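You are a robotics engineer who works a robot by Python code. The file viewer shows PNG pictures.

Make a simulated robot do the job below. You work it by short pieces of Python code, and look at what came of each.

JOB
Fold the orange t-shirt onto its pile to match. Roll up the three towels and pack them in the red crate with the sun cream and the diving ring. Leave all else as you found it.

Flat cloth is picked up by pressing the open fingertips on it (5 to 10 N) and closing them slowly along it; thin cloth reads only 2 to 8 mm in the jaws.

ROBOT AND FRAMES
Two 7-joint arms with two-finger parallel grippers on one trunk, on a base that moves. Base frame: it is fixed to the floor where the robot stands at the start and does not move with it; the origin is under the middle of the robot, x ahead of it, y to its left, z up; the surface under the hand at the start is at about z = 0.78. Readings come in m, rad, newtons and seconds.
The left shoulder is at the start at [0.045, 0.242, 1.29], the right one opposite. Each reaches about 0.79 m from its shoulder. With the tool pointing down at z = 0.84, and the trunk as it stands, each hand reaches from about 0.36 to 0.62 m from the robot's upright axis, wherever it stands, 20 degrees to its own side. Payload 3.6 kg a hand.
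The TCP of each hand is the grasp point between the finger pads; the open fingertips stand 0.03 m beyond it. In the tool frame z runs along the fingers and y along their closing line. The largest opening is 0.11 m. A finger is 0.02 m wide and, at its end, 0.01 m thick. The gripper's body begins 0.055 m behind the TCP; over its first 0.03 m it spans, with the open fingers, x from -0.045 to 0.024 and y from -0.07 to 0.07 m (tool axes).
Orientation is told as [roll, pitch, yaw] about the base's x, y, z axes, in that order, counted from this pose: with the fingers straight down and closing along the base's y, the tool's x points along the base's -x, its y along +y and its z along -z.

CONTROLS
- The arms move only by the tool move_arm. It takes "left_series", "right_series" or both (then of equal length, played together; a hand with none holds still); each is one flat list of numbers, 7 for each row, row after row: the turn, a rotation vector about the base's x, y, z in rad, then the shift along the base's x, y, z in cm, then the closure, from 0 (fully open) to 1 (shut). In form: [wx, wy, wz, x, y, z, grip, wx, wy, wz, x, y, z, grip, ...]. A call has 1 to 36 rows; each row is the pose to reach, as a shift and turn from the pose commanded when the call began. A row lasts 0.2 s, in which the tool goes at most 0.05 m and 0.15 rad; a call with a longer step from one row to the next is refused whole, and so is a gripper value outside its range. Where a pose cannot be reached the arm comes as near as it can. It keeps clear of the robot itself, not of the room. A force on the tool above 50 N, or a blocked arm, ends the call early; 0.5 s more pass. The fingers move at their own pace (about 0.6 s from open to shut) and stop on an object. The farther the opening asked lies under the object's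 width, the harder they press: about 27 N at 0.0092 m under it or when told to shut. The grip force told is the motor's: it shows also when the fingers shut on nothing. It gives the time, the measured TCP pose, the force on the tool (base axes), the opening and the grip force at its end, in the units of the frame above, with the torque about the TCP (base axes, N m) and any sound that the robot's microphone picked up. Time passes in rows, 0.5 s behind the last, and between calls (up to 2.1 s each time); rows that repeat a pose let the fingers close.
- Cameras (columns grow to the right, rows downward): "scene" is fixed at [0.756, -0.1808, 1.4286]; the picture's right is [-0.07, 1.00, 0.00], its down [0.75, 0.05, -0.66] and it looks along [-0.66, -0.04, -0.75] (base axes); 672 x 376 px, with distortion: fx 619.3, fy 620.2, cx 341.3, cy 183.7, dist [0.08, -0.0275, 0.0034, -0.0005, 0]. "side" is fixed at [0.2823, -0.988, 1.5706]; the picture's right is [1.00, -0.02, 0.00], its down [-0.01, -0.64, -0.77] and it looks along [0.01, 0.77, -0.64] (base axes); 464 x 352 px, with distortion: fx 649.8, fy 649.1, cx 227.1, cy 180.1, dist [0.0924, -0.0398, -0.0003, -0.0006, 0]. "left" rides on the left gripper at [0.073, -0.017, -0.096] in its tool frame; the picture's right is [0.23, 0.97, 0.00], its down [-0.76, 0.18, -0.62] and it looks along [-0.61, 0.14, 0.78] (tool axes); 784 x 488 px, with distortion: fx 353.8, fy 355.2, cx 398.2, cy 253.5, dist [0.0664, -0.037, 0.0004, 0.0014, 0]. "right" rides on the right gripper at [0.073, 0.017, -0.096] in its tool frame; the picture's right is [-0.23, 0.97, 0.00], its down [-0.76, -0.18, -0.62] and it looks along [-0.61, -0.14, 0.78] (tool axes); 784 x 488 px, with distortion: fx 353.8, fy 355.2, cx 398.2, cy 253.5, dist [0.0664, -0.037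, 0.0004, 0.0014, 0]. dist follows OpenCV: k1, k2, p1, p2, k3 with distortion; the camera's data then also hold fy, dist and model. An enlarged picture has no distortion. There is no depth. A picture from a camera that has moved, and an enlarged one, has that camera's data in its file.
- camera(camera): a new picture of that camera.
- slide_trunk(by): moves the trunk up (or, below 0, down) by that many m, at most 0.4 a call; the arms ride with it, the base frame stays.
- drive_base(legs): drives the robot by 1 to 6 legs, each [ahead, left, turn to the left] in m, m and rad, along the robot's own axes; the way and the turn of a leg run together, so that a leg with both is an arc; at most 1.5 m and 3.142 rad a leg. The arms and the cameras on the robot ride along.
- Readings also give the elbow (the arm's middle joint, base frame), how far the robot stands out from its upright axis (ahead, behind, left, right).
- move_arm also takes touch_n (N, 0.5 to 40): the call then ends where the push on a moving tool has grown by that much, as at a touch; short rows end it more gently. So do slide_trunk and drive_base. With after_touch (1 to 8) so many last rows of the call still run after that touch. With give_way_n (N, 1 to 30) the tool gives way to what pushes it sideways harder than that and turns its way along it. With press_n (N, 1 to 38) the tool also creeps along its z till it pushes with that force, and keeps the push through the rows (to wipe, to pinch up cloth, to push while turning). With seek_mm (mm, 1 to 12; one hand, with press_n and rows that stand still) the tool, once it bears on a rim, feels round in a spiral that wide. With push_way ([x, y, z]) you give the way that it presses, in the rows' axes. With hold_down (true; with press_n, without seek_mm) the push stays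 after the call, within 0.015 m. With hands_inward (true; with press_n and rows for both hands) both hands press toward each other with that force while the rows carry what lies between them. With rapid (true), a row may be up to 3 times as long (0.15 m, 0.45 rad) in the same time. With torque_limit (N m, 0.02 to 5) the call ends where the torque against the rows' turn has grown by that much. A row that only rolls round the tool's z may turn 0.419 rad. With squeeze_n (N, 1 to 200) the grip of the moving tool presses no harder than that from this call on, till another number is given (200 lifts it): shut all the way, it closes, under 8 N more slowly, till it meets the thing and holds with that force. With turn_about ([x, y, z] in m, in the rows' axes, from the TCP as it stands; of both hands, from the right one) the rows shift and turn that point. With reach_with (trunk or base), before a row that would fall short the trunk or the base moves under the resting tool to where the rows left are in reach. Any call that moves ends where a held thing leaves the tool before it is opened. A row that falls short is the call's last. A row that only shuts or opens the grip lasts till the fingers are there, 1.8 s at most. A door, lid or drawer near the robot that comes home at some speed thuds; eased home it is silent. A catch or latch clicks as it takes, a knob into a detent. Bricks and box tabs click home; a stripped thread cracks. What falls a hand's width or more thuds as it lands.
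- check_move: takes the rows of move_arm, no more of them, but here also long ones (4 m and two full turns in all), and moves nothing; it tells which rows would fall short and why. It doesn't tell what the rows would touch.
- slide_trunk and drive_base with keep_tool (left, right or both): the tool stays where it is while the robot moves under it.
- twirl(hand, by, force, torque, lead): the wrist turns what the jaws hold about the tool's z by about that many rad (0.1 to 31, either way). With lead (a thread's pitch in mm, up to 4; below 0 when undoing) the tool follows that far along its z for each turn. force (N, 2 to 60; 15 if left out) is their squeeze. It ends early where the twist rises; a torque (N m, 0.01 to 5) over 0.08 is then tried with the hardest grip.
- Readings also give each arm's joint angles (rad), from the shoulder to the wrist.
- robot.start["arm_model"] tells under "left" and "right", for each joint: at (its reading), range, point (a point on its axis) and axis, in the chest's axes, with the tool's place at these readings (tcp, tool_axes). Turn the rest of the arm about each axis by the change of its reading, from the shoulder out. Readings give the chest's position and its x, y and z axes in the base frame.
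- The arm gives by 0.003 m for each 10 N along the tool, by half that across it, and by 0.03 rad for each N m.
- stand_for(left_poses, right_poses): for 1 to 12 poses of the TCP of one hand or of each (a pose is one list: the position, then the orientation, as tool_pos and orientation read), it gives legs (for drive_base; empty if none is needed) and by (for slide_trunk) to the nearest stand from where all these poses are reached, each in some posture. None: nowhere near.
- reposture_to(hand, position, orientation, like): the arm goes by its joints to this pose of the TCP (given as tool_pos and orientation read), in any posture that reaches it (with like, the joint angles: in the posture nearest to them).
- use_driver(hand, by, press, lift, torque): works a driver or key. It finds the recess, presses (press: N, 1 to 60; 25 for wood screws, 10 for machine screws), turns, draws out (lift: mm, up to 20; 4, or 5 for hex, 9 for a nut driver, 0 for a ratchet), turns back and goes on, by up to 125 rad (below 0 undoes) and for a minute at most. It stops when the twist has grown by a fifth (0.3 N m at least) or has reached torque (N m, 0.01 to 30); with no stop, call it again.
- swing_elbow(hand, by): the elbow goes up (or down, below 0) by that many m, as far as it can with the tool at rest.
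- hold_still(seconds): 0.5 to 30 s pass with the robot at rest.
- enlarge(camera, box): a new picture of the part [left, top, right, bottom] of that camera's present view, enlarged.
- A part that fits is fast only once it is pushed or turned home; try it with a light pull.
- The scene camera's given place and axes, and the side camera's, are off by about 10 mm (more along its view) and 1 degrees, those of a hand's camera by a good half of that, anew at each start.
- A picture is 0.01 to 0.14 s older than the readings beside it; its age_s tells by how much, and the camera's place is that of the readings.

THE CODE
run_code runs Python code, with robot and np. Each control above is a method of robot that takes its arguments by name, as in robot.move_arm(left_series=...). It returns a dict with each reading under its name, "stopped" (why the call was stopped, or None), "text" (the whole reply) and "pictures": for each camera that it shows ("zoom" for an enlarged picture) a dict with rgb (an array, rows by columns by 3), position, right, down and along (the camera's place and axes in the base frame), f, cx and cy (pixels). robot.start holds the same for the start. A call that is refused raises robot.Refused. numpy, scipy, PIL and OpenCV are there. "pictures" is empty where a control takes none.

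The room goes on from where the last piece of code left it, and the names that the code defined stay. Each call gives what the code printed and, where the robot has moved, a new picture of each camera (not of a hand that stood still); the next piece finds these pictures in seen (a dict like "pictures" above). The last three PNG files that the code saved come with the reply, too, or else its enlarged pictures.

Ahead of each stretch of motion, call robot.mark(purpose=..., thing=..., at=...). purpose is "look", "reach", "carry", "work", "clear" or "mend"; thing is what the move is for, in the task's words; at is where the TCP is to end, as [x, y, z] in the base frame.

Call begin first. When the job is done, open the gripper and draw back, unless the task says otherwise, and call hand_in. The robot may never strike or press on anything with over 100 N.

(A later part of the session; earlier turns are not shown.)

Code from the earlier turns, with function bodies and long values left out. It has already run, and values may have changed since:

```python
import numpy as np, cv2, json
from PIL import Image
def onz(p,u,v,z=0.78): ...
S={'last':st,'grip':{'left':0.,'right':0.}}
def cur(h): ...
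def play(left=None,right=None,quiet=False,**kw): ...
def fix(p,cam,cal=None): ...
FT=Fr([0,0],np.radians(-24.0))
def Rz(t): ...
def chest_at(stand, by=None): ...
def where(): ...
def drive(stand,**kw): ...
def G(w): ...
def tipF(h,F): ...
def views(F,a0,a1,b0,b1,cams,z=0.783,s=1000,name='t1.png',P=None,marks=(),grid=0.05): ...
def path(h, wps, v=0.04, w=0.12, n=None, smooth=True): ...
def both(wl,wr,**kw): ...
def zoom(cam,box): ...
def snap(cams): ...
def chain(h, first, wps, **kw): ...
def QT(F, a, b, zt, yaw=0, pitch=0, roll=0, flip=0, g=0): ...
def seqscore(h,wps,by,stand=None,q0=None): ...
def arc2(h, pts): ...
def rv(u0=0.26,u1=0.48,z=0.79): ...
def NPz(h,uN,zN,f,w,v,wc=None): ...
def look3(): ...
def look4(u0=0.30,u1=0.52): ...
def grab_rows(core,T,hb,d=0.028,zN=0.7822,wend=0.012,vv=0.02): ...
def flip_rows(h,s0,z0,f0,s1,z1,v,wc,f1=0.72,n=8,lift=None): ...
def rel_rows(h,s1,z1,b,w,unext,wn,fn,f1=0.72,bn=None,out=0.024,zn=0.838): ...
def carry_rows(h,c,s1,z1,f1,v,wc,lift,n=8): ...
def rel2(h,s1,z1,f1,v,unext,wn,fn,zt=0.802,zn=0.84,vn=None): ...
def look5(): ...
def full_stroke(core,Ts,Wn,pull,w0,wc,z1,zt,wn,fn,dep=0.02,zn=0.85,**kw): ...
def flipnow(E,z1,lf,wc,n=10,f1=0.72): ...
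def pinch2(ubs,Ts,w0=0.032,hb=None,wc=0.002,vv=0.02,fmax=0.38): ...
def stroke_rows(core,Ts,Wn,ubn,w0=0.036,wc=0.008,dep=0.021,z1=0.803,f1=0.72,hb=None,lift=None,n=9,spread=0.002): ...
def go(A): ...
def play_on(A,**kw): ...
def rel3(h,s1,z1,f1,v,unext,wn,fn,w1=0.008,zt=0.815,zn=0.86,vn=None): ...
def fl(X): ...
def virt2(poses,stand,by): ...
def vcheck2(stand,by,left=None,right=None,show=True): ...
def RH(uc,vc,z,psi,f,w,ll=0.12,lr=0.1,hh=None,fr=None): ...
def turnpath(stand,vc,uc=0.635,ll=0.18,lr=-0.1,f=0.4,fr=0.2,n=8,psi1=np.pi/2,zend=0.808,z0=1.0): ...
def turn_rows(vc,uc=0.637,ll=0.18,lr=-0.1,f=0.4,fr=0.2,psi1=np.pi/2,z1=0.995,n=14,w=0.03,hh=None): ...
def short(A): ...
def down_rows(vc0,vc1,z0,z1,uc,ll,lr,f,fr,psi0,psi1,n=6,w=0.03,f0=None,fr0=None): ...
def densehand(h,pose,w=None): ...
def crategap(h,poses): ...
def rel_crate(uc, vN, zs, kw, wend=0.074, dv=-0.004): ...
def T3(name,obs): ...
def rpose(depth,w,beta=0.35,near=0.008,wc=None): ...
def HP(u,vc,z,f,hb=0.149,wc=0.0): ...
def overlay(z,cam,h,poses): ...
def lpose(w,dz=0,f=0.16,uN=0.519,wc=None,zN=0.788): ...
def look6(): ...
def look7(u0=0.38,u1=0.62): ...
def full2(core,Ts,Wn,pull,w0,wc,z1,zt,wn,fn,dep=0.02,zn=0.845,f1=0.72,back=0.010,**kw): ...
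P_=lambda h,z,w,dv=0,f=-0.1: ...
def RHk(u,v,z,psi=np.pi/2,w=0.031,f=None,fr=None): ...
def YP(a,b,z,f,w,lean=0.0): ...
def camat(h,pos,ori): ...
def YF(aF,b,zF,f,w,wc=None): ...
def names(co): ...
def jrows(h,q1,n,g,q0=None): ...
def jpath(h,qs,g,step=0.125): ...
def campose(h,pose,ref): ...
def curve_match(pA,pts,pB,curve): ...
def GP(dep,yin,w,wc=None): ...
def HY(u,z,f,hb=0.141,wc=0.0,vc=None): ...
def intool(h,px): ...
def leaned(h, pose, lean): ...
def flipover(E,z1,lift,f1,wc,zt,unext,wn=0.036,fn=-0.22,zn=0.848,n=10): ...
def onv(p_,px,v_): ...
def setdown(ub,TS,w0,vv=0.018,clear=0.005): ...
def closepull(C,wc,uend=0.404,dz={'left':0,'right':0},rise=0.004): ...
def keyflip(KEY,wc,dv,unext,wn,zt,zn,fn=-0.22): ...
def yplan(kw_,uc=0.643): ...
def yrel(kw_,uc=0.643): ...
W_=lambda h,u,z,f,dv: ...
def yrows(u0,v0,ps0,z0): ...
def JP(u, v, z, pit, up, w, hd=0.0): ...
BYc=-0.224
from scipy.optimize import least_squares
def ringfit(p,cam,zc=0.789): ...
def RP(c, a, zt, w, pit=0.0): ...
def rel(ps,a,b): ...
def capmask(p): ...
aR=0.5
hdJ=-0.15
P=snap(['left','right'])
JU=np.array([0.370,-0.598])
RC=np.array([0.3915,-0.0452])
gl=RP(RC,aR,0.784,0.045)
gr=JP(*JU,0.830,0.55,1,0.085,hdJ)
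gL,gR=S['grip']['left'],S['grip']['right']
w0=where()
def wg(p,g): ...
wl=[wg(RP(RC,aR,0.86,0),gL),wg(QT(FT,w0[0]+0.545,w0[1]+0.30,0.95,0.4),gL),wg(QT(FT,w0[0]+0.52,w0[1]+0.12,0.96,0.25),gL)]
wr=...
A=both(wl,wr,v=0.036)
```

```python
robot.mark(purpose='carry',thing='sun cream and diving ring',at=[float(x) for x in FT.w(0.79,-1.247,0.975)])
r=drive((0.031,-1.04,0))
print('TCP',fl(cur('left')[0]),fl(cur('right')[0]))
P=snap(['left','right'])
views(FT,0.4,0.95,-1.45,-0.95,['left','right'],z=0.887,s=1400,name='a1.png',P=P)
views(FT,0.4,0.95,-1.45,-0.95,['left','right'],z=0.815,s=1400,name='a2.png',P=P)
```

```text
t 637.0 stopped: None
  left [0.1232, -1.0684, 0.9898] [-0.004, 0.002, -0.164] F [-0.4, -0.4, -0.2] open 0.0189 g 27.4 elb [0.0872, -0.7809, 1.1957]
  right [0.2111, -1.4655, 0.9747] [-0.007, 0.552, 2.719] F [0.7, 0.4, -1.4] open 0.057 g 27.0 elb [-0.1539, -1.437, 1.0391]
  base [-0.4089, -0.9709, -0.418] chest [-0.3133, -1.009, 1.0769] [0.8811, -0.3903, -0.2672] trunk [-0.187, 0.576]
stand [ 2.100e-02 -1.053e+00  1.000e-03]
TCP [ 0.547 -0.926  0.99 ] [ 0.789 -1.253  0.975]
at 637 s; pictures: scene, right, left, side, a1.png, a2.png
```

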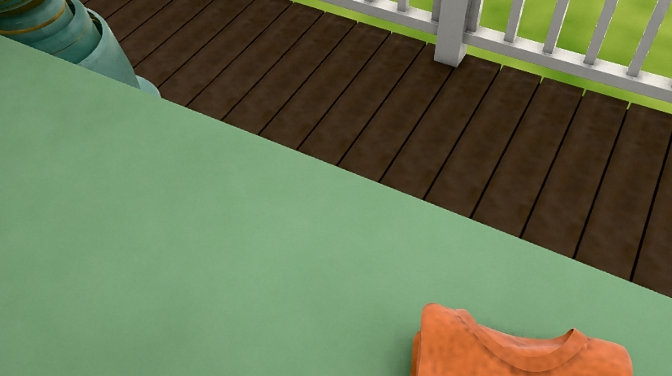

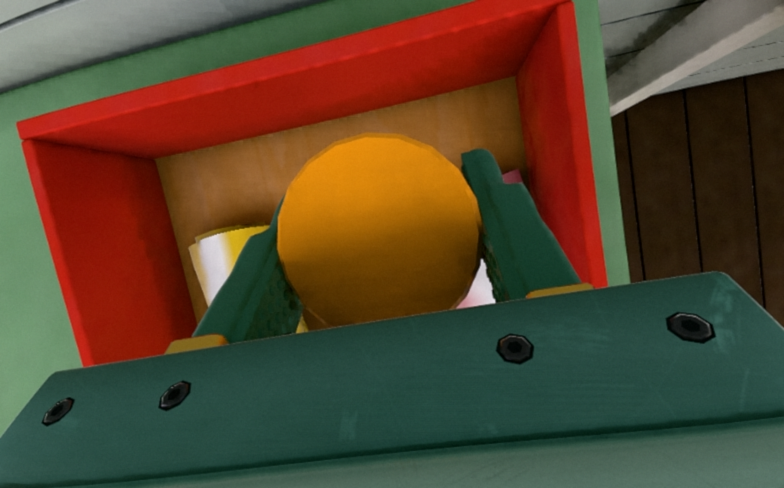

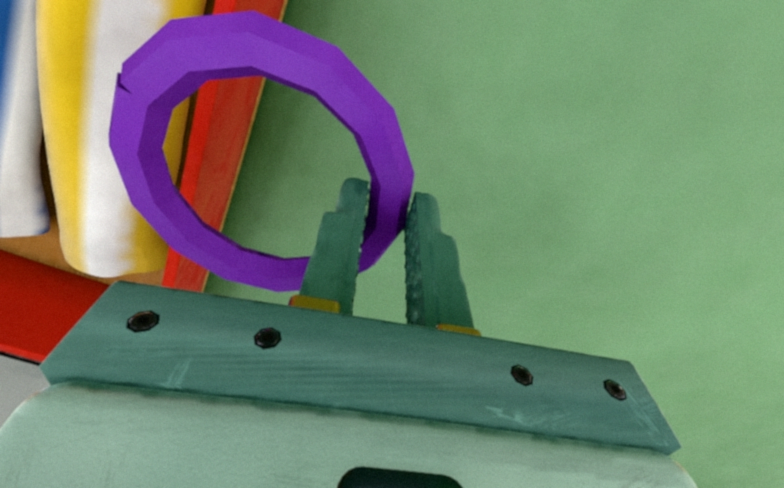

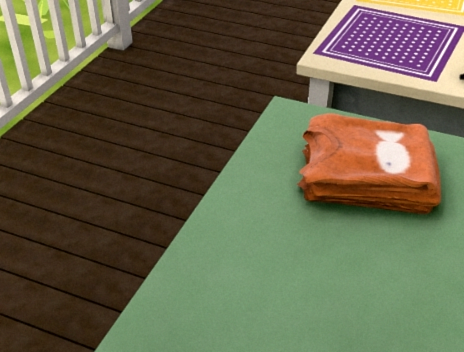

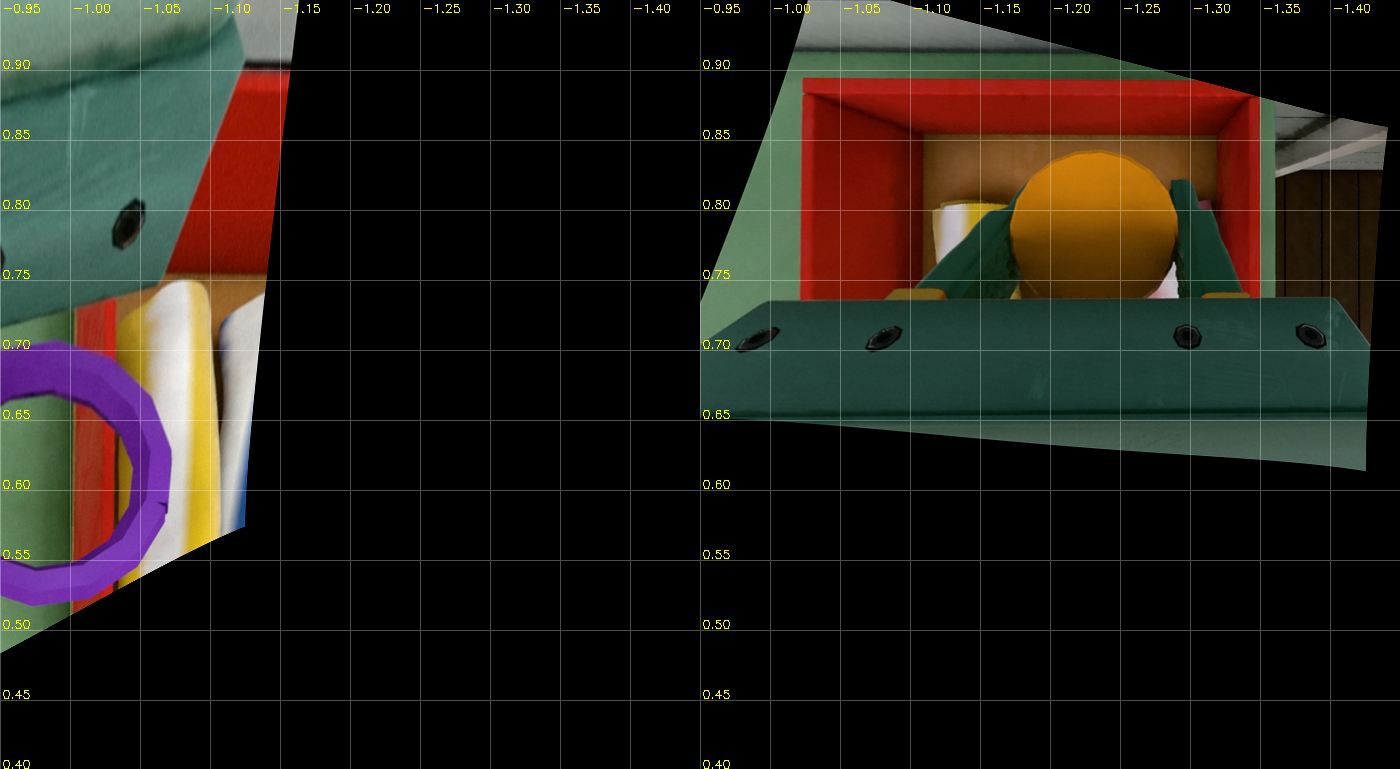

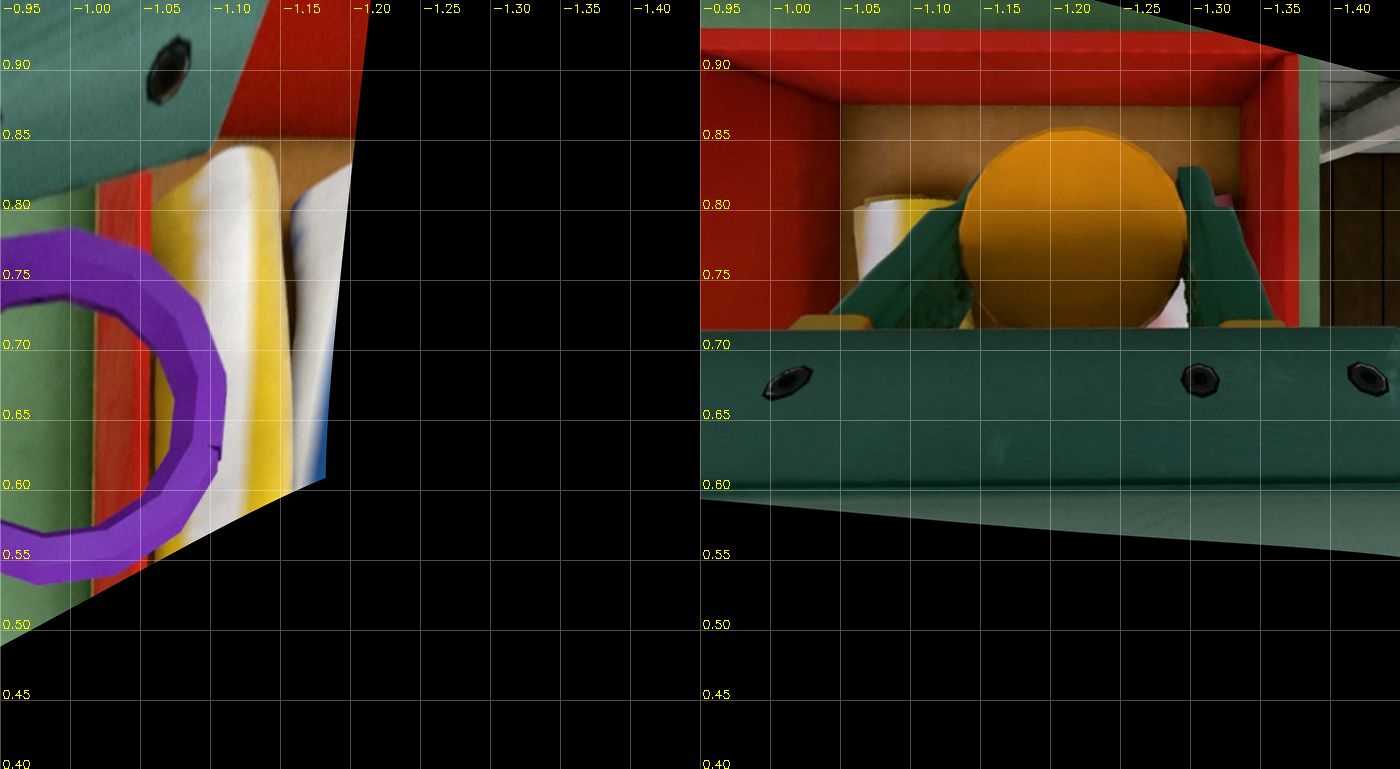

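```python
pr=fix(P['right'],'right');tz=cur('right')[0][2]
m=capmask(P['right'])|((cv2.cvtColor(P['right']['rgb'],cv2.COLOR_RGB2HSV)[...,1]>215)&(cv2.cvtColor(P['right']['rgb'],cv2.COLOR_RGB2HSV)[...,0]>10)&(cv2.cvtColor(P['right']['rgb'],cv2.COLOR_RGB2HSV)[...,0]<24))
pts=[(278,235),(290,185),(330,143),(375,133),(420,141),(462,174),(482,228),(466,293),(305,304)]
U=np.array([FT.l(onz(pr,a,b,tz+0.016)) for a,b in pts]);f=least_squares(lambda x:np.hypot(U[:,0]-x[0],U[:,1]-x[1])-x[2],[0.79,-1.25,0.03]).x
print('cap',f.round(4),'TCP',FT.l(cur('right')[0]).round(4))
views(FT,0.76,0.92,-1.38,-1.0,['right'],z=0.787,s=3000,name='a1.png',P=P,grid=0.02)
for jv in[-1.245,-1.255]:
  for pit in [0.55]:
    wr=[wg(JP(0.846,jv,0.955,pit,1,0),gR),wg(JP(0.850,jv,0.90,pit,1,0),gR),wg(JP(0.850,jv,0.833,pit,1,0),gR)]
    R_=path('right',wr,v=0.025);print(jv,short({'right':R_}),crategap('right',[wg(x,G(0.072)) for x in R_]),seqscore('right',wr,BYc))
```

```text
cap [ 0.7903 -1.2529  0.0287] TCP [ 0.7889 -1.2529]
-1.245 right hand would fall short: row 4, 5, 6, 7, 8 (row 4: the arm is stretched; short by 0.011 m and 0.0 rad) 0.008 ([(0.006, 0.05, 0.129), (0.007, 0.03, 0.127), (0.011, 0.3, 0.137)], array([ 1.67,  0.06, -1.16,  0.33,  1.28, -1.13, -2.54]))
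-1.255 right hand would fall short: row 4, 5, 6, 7, 8 (row 4: the arm is stretched; short by 0.011 m and 0.0 rad) 0.008 ([(0.005, 0.07, 0.132), (0.007, 0.05, 0.13), (0.01, 0.28, 0.139)], array([ 1.67,  0.08, -1.13,  0.33,  1.28, -1.13, -2.56]))
at 637 s; pictures: scene, side, a1.png
```

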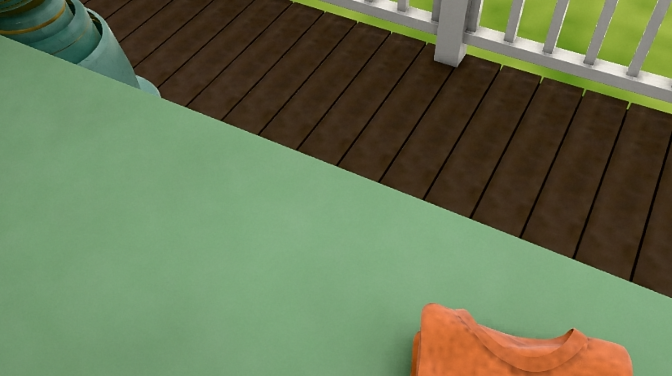

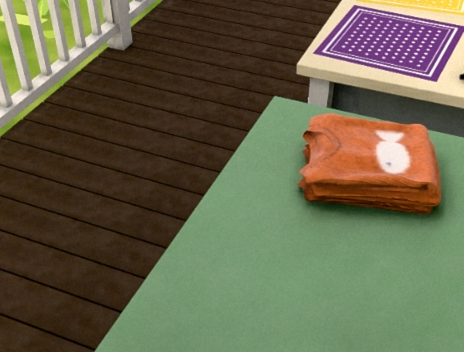

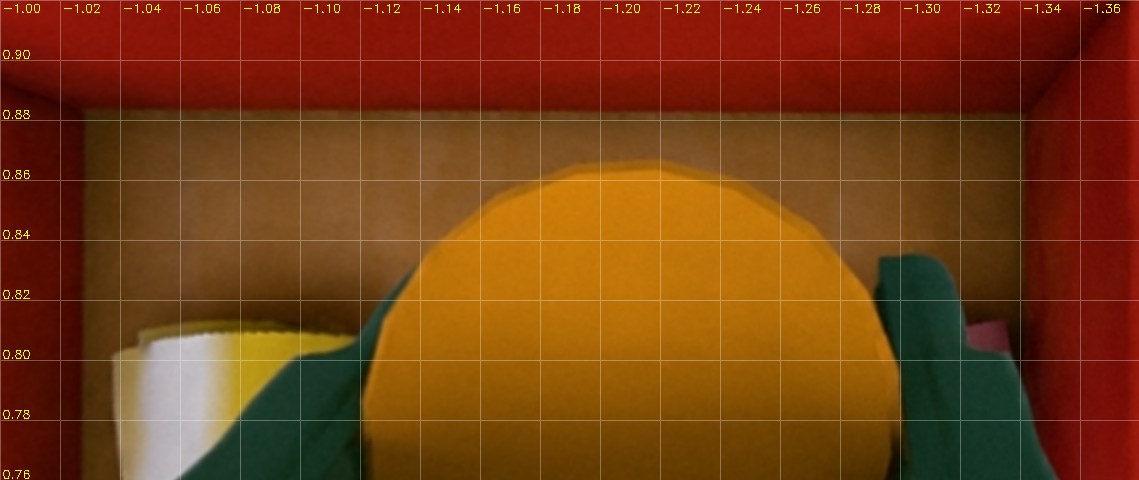

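```python
w0=where()
def jarplan(jv,ju=0.848): return [wg(JP(ju-0.004,jv,0.955,0.55,1,0),gR),wg(JP(ju,jv,0.90,0.55,1,0),gR),wg(JP(ju,jv,0.833,0.55,1,0),gR)]
ringplan=[wg(RP((0.58,-1.19),0.15,0.93,0),gL),wg(RP((0.58,-1.19),0.15,0.83,0),gL)]
for stt,by in[((0.035,w0[1],0.0),BYc),((0.035,w0[1],0.03),BYc),(w0,BYc-0.03),(w0,BYc-0.06)]:
    print(chest_at(stt,by)[0].round(3));vcheck2(stt,by,None,jarplan(-1.25));print(seqscore('right',jarplan(-1.25),by,stt),seqscore('left',ringplan,by,stt)[0])
```

```text
[-0.304 -1.021  1.07 ]
[ 0.04 -1.05  0.  ] -0.224 every row is in reach
([(0.0, 0.51, 0.155), (0.0, 0.48, 0.151), (0.0, 0.39, 0.144)], array([ 1.66,  0.11, -1.17,  0.43,  1.3 , -1.2 , -2.47])) [(0.0, 0.3, 0.122), (0.0, 0.3, 0.118)]
[-0.303 -1.019  1.07 ]
[ 0.04 -1.05  0.03] -0.224 every row is in reach
([(0.0, 0.63, 0.165), (0.0, 0.61, 0.163), (0.0, 0.55, 0.157)], array([ 1.63,  0.21, -1.17,  0.59,  1.3 , -1.25, -2.38])) [(0.0, 0.24, 0.114), (0.0, 0.25, 0.109)]
[-0.304 -1.021  1.04 ]
[ 0.02 -1.05  0.  ] -0.254 every row is in reach
([(0.0, 0.43, 0.153), (0.0, 0.45, 0.153), (0.0, 0.46, 0.15)], array([ 1.73,  0.13, -1.14,  0.49,  1.31, -1.29, -2.43])) [(0.0, 0.28, 0.123), (0.0, 0.29, 0.121)]
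[-0.292 -1.027  1.01 ]
[ 0.02 -1.05  0.  ] -0.28400000000000003 every row is in reach
([(0.0, 0.57, 0.162), (0.0, 0.58, 0.163), (0.0, 0.61, 0.164)], array([ 1.77,  0.23, -1.13,  0.72,  1.35, -1.44, -2.28])) [(0.0, 0.26, 0.126), (0.0, 0.3, 0.126)]
at 637 s; pictures: scene, side
```

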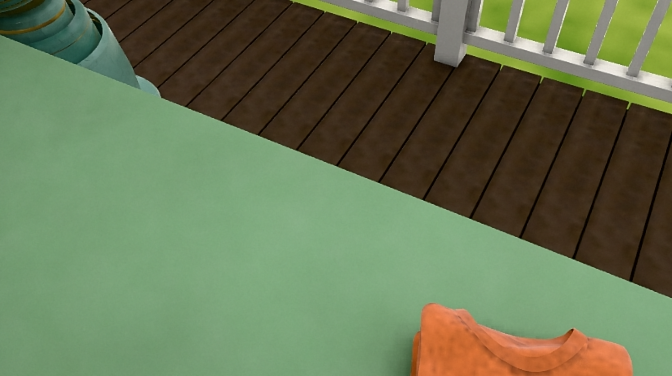

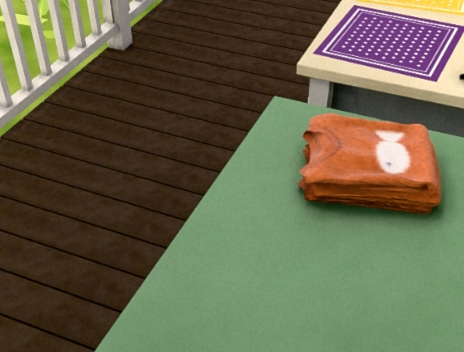

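```python
robot.mark(purpose='carry',thing='sun cream',at=[float(x) for x in FT.w(0.848,-1.25,0.837)])
r=drive((0.034,-1.058,0.03))
print('TCP',fl(cur('left')[0]),fl(cur('right')[0]))
P=snap(['right'])
views(FT,0.74,0.92,-1.38,-1.0,['right'],z=0.787,s=3000,name='a1.png',P=P,grid=0.02)
R_=path('right',jarplan(-1.25),v=0.025);print(short({'right':R_}))
```

```text
t 637.9 stopped: None
  left [0.1346, -1.0624, 0.9902] [-0.004, 0.002, -0.134] F [0.0, -0.8, -0.6] open 0.0189 g 27.5 elb [0.091, -0.7762, 1.1959]
  right [0.2341, -1.4566, 0.9751] [-0.007, 0.552, 2.749] F [0.1, 0.3, -1.3] open 0.057 g 27.4 elb [-0.1319, -1.439, 1.0392]
  base [-0.3924, -0.9774, -0.385] chest [-0.3034, -1.0156, 1.0768] [0.8923, -0.3643, -0.2666] trunk [-0.187, 0.576]
stand [ 0.039 -1.053  0.034]
TCP [ 0.555 -0.916  0.99 ] [ 0.806 -1.235  0.975]
every row is in reach
at 638 s; pictures: scene, right, left, side, a1.png
```

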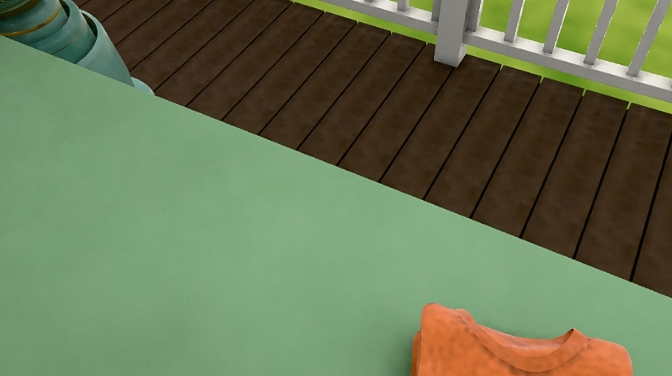

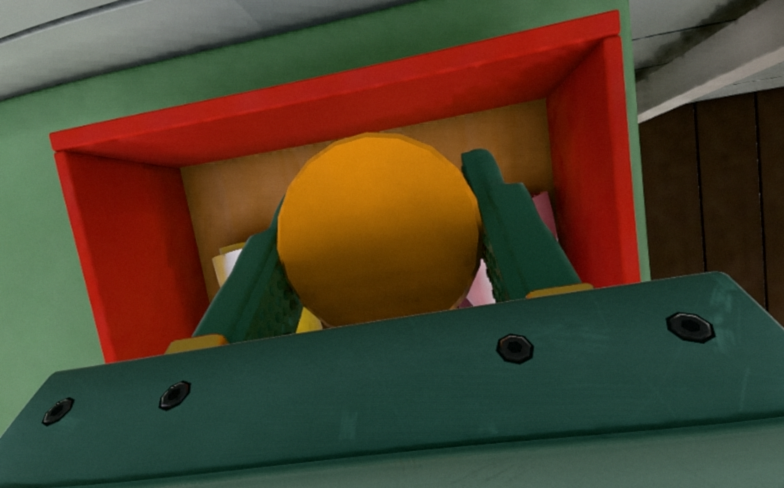

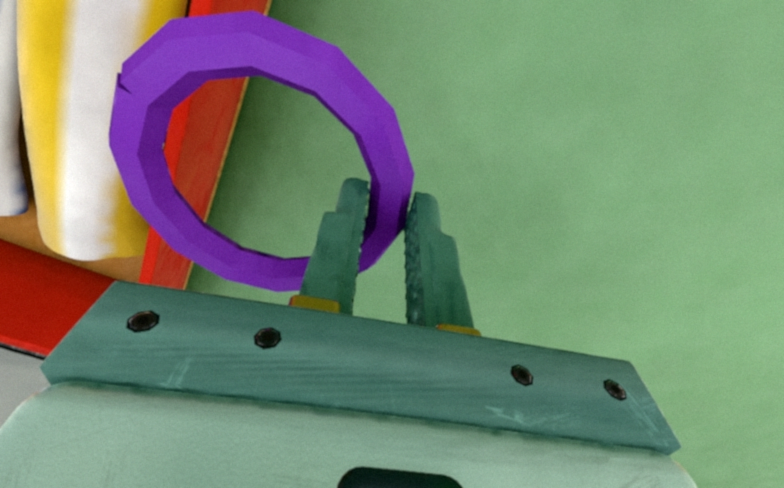

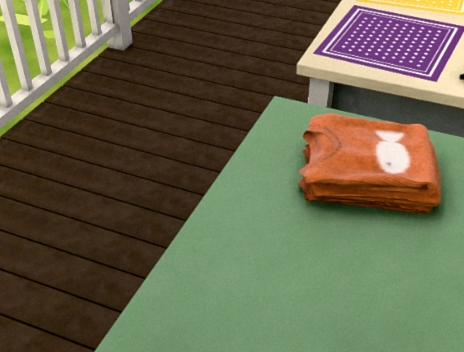

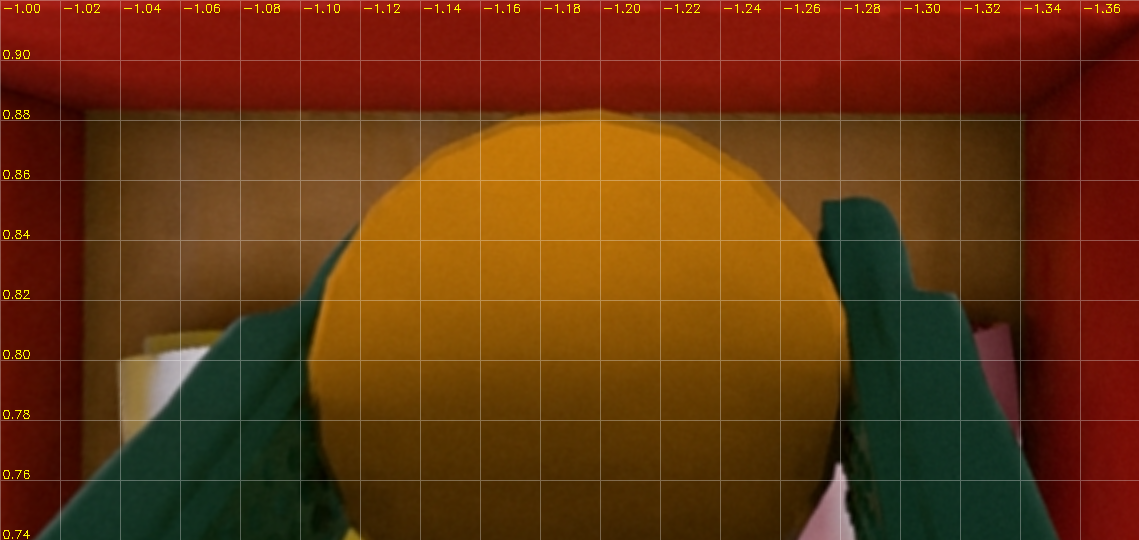

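```python
jv=-1.25
R1=path('right',[wg(JP(0.844,jv,0.955,0.55,1,0),gR),wg(JP(0.848,jv,0.915,0.55,1,0),gR),wg(JP(0.8485,jv,0.872,0.55,1,0),gR)],v=0.024)
print(short({'right':R1}),crategap('right',[wg(x,G(0.057)) for x in R1]))
r=play(right=R1,touch_n=None) if False else play(right=R1,quiet=True)
print(r['stopped'],fl(cur('right')[0]),r['right_contact_force'],r['right_opening'])
if not r['stopped'] and np.linalg.norm(np.array(r['right_contact_force'])-[0.3,0.4,-1.3])<2.5:
    R2=path('right',[wg(JP(0.8485,jv,0.829,0.55,1,0),gR)],v=0.004)
    r=play(right=R2,touch_n=3);print(fl(cur('right')[0]))
```

```text
every row is in reach 0.009
None [ 0.848 -1.25   0.872] [0.0, 0.2, -1.1] 0.057
t 642.9 stopped: stopped in row 11 (right hand): the force on the tool changed by as much as was asked; the commanded pose now lies on the row's line, as far along as the tool got
  left [0.135, -1.0626, 0.9894] [-0.004, 0.002, -0.134] F [0.0, -0.5, -1.1] open 0.0189 g 26.5 elb [0.091, -0.7762, 1.1959]
  right [0.2669, -1.4877, 0.8386] [-0.005, 0.553, 2.725] F [-0.1, 0.3, -0.8] open 0.057 g 27.1 elb [-0.1099, -1.3959, 1.0021]
  base [-0.3924, -0.9774, -0.385] chest [-0.3028, -1.0157, 1.0767] [0.8921, -0.3644, -0.2673] trunk [-0.187, 0.576]
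  > right joints allow a turn about the tool's z of: [5.585, -0.524]
  > stopped in row 11 (right hand): the force on the tool changed by as much as was asked; the commanded pose now lies on the row's line, as far along as the tool got
[ 0.849 -1.251  0.839]
at 643 s; pictures: scene, right, side
```

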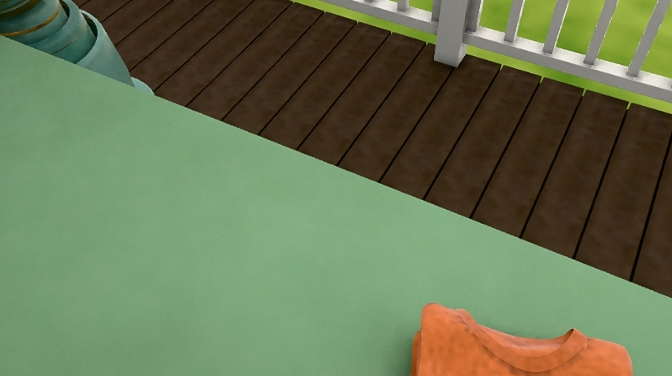

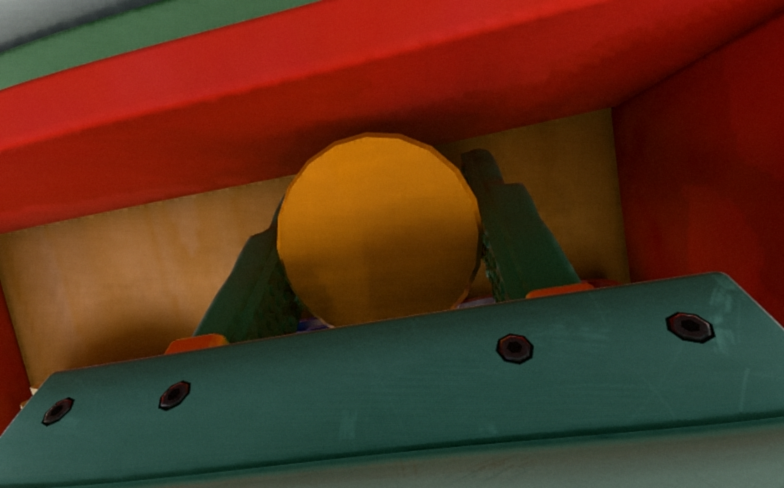

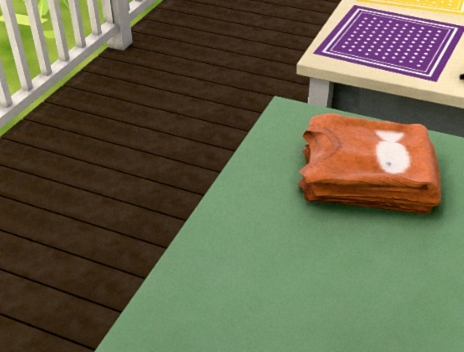

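```python
p0,Rr,_=(*cur('right'),0);u0,v0=FT.l(p0)
go_=G(0.076)
r0=[(p0,Rr,G(0.066)),(p0,Rr,go_),(p0,Rr,go_)]
wr=[wg(JP(u0-0.012,v0,p0[2]+0.07,0.55,1,0),go_),wg(JP(0.80,-1.27,0.99,0.5,1,0),go_),wg(JP(0.70,-1.37,1.08,0.35,1,0,-0.1),go_)]
Rr_=chain('right',r0,wr,v=0.04)
pl0,Rl0=cur('left');l0=[(pl0,Rl0,gL)]*6
RT=(0.595,-1.195);aP=0.15
Ll_=chain('left',l0,[wg(RP((0.59,-1.15),0.17,0.945,0),gL),wg(RP(RT,aP,0.88,0),gL)],v=0.035)
n=max(len(Ll_),len(Rr_));Rr_+=[Rr_[-1]]*(n-len(Rr_));Ll_+=[Ll_[-1]]*(n-len(Ll_))
A=dict(left=Ll_,right=Rr_);print(n,short(A),crategap('right',Rr_),crategap('left',[wg(x,G(0.019)) for x in Ll_]))
print([round(float(np.min(np.linalg.norm(densehand('left',a)[::7,None]-densehand('right',b)[None,::7],axis=2))),2) for a,b in zip(Ll_,Rr_)])
print([np.round(np.r_[FT.l(x[0]),x[0][2]-0.034],3).tolist() for x in Ll_[5:]])
print(seqscore('right',wr,BYc))
```

```text
14 every row is in reach 0.009 0.062
[0.25, 0.25, 0.25, 0.24, 0.24, 0.24, 0.21, 0.19, 0.16, 0.15, 0.13, 0.13, 0.11, 0.09]
[[0.556, -0.916, 0.955], [0.56, -0.949, 0.953], [0.565, -0.982, 0.95], [0.569, -1.014, 0.948], [0.574, -1.047, 0.945], [0.578, -1.079, 0.94], [0.582, -1.106, 0.927], [0.585, -1.127, 0.903], [0.588, -1.146, 0.876]]
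([(0.0, 0.62, 0.159), (0.0, 0.75, 0.176), (0.0, 0.67, 0.197)], array([ 2.09,  0.78, -1.3 ,  1.31,  2.18, -2.19, -1.74]))
at 643 s; pictures: scene, side
```

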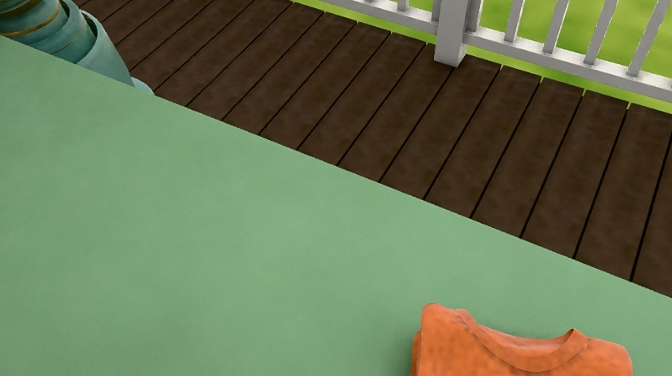

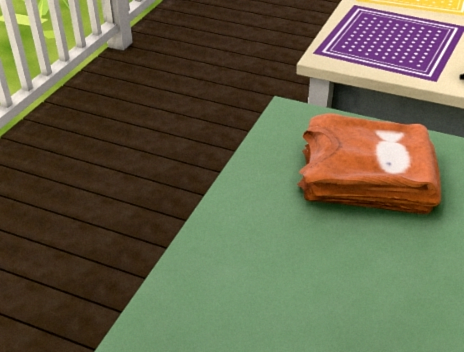

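```python
Rr_=chain('right',r0,wr,v=0.04)
robot.mark(purpose='clear',thing='sun cream',at=[float(x) for x in Rr_[-1][0]])
r=play(right=Rr_)
P=snap(['right','left'])
views(FT,0.42,0.92,-1.40,-0.98,['left','right'],z=0.825,s=1600,name='a1.png',P=P,marks=[RT])
```

```text
t 646.3 stopped: None
  left [0.1353, -1.0626, 0.9891] [-0.004, 0.004, -0.134] F [-0.4, -0.8, -0.8] open 0.0189 g 27.2 elb [0.091, -0.7762, 1.1959]
  right [0.0824, -1.5356, 1.0798] [0.005, 0.352, 2.618] F [-0.1, 0.1, -0.6] open 0.0758 g 0.1 elb [-0.215, -1.5132, 1.095]
  base [-0.3924, -0.9774, -0.385] chest [-0.3028, -1.0157, 1.0772] [0.8922, -0.3644, -0.267] trunk [-0.187, 0.576]
  > right joints allow a turn about the tool's z of: [5.236, -1.571]
at 646 s; pictures: scene, right, side, a1.png
```

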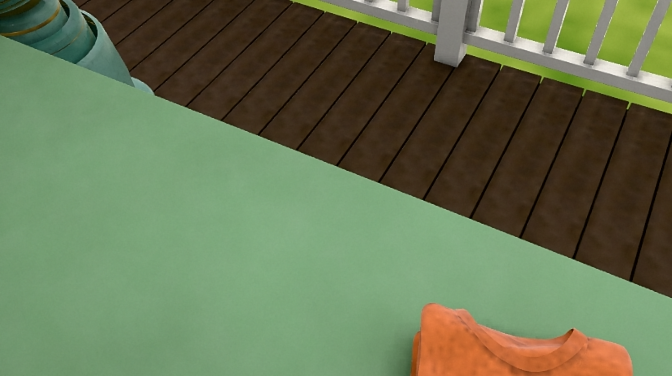

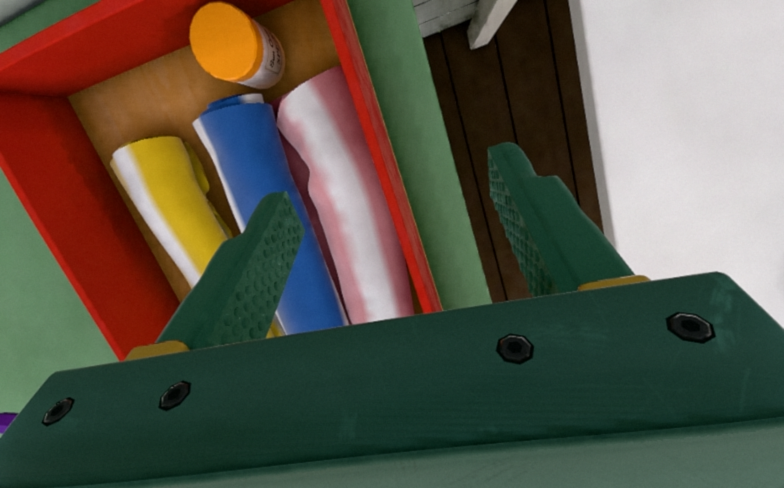

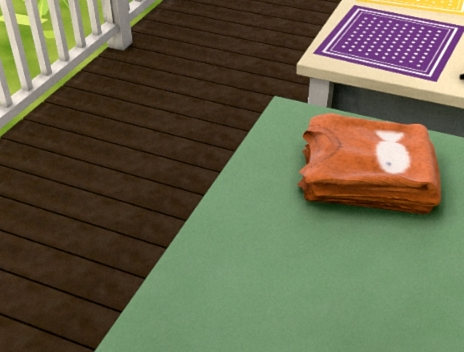

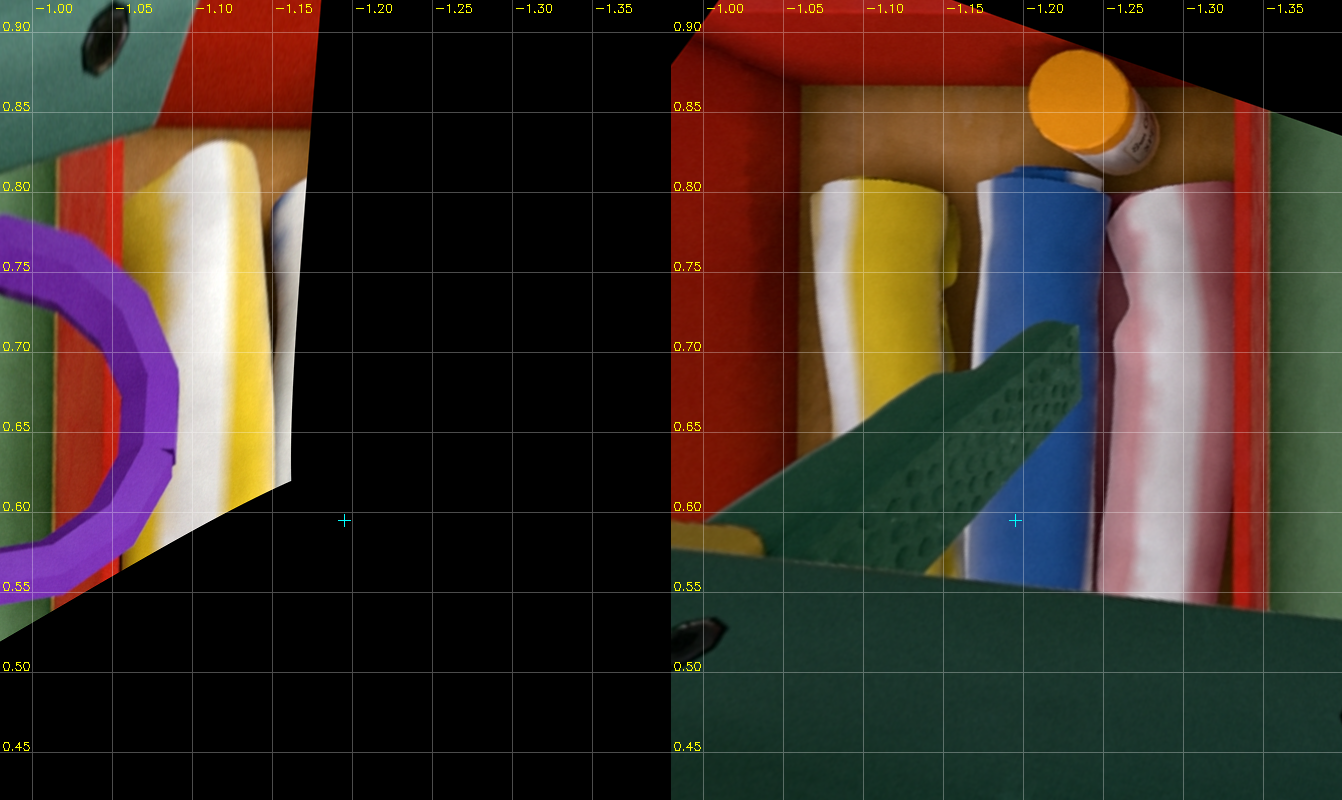

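```python
pr=fix(P['right'],'right')
for px in[(572,10),(590,120),(603,225)]: print('white foot if on floor',FT.l(onz(pr,*px,0.0)).round(2),'if at table height',FT.l(onz(pr,*px,0.78)).round(2))
z=zoom('right',[170,0,330,110]);Image.fromarray(z['rgb']).save('a1.png')
for RT in[(0.575,-1.24),(0.56,-1.24),(0.59,-1.2)]:
    wl=[wg(RP((RT[0],RT[1]+0.06),0.17,0.94,0),gL),wg(RP(RT,aP,0.865,0),gL),wg(RP(RT,aP,0.815,0),gL)]
    L_=path('left',wl,v=0.036);print(RT,short({'left':L_}),seqscore('left',wl,BYc)[0],crategap('left',[wg(x,G(0.04)) for x in L_]))
```

```text
white foot if on floor [ 0.9  -1.85] if at table height [ 0.79 -1.55]
white foot if on floor [ 0.6  -1.86] if at table height [ 0.68 -1.55]
white foot if on floor [ 0.27 -1.85] if at table height [ 0.57 -1.55]
(0.575, -1.24) every row is in reach [(0.0, 0.28, 0.121), (0.0, 0.07, 0.079), (0.0, 0.07, 0.075)] 0.043
(0.56, -1.24) every row is in reach [(0.0, 0.3, 0.125), (0.0, 0.1, 0.085), (0.0, 0.09, 0.08)] 0.042
(0.59, -1.2) every row is in reach [(0.0, 0.35, 0.138), (0.0, 0.2, 0.102), (0.0, 0.2, 0.098)] 0.046
at 646 s; pictures: scene, side, a1.png
```

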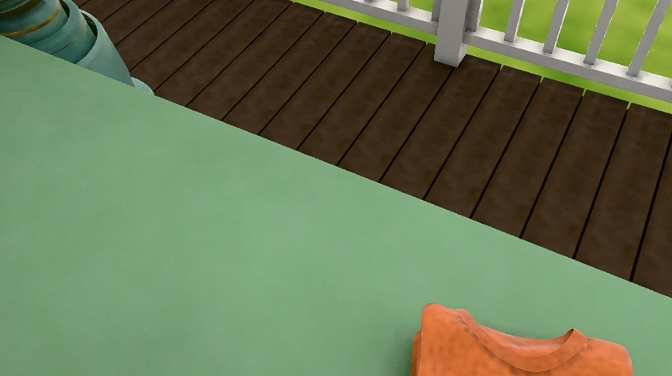

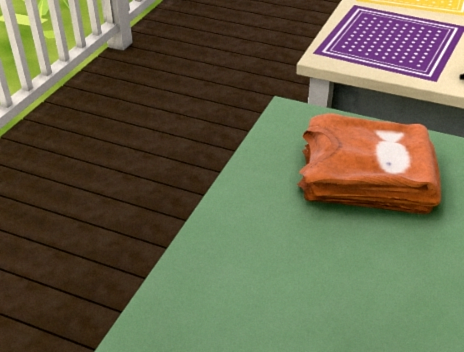

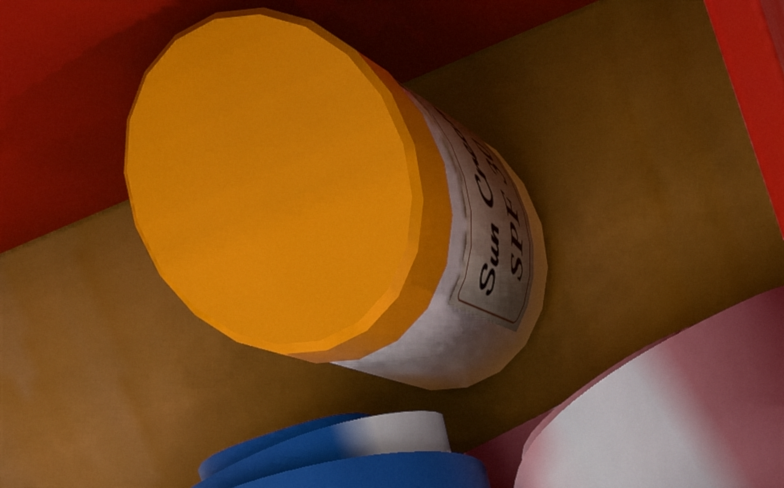

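```python
RT=(0.572,-1.238)
wl=[wg(RP((RT[0],RT[1]+0.06),0.17,0.94,0),gL),wg(RP(RT,aP,0.868,0),gL)]
L_=path('left',wl,v=0.036)+[wg(RP(RT,aP,z_,0),gL) for z_ in(0.852,0.841,0.835,0.832)]
print(short({'left':L_}))
robot.mark(purpose='carry',thing='diving ring',at=[float(x) for x in L_[-1][0]])
if 'every row' in short({'left':L_}): r=play(left=L_)
print(tipF('left',FT).round(3))
z=zoom('right',[200,180,480,360]);Image.fromarray(z['rgb']).save('a1.png')
```

```text
every row is in reach
t 649.2 stopped: None
  left [0.0322, -1.3157, 0.8632] [-0.002, -0.002, -0.272] F [0.1, -0.7, 2.0] open 0.0189 g 26.8 elb [0.019, -1.028, 1.085]
  right [0.082, -1.5358, 1.0799] [0.005, 0.349, 2.618] F [-0.1, 0.5, 0.2] open 0.0758 g 0.0 elb [-0.2149, -1.513, 1.0963]
  base [-0.3924, -0.9774, -0.385] chest [-0.3033, -1.0159, 1.0775] [0.8923, -0.3644, -0.2666] trunk [-0.187, 0.576]
  > left joints allow a turn about the tool's z of: [5.061, -1.222]
[ 0.565 -1.189  0.833]
at 649 s; pictures: scene, left, side, a1.png
```

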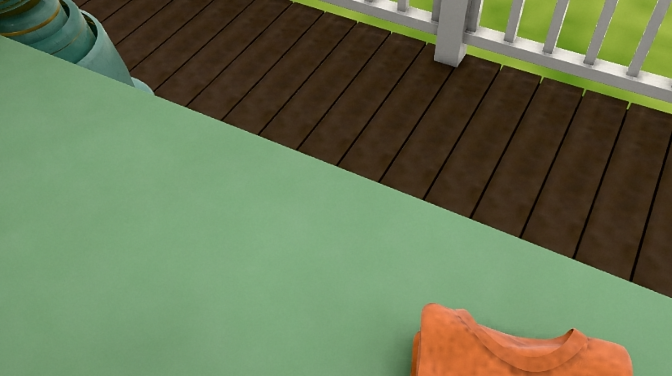

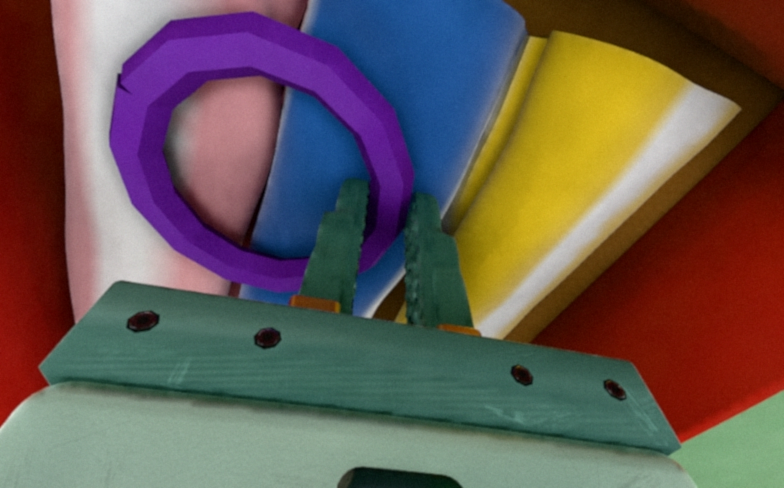

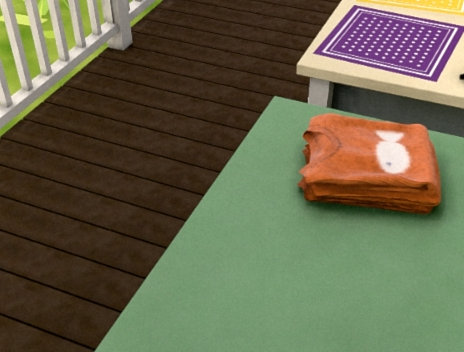

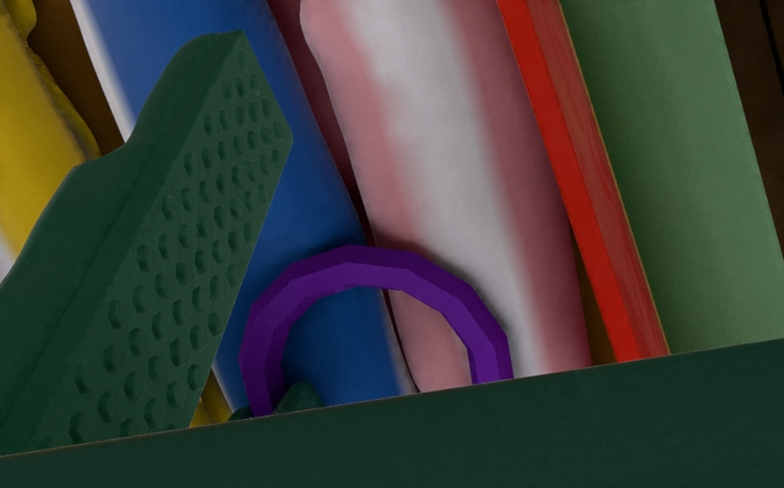

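```python
p0,Rl=cur('left');t0=tipF('left',FT)
up=np.array([0,0,1.0])
l0=[(p0,Rl,G(0.027)),(p0+0.001*up,Rl,G(0.038)),(p0+0.003*up,Rl,G(0.038))]
L_=chain('left',l0,[(p0+0.05*up,Rl,G(0.038)),QT(FT,0.555,-1.165,0.95,0.12,g=G(0.07)),QT(FT,0.50,-1.03,1.06,-0.1,0.0,g=G(0.11))],v=0.036)
print(short({'left':L_}),crategap('left',L_))
robot.mark(purpose='clear',thing='diving ring',at=[float(x) for x in L_[-1][0]])
if 'every row' in short({'left':L_}): r=play(left=L_)
P=snap(['right','left'])
views(FT,0.42,0.92,-1.40,-0.98,['left','right'],z=0.83,s=1600,name='a1.png',P=P,marks=[RT])
Image.fromarray(P['right']['rgb']).save('a2.png')
```

```text
every row is in reach 0.06
t 652.5 stopped: None
  left [0.037, -1.1435, 1.0896] [0.003, -0.005, -0.52] F [0.2, -1.2, 0.1] open 0.1099 g 0.1 elb [0.0672, -0.8599, 1.23]
  right [0.0821, -1.5357, 1.0798] [0.005, 0.349, 2.618] F [0.0, 0.4, 0.1] open 0.0758 g 0.1 elb [-0.215, -1.513, 1.095]
  base [-0.3924, -0.9774, -0.385] chest [-0.3031, -1.0158, 1.0774] [0.8922, -0.3645, -0.2667] trunk [-0.187, 0.576]
  > left joints allow a turn about the tool's z of: [5.236, -1.222]
at 653 s; pictures: scene, left, side, a1.png, a2.png
```

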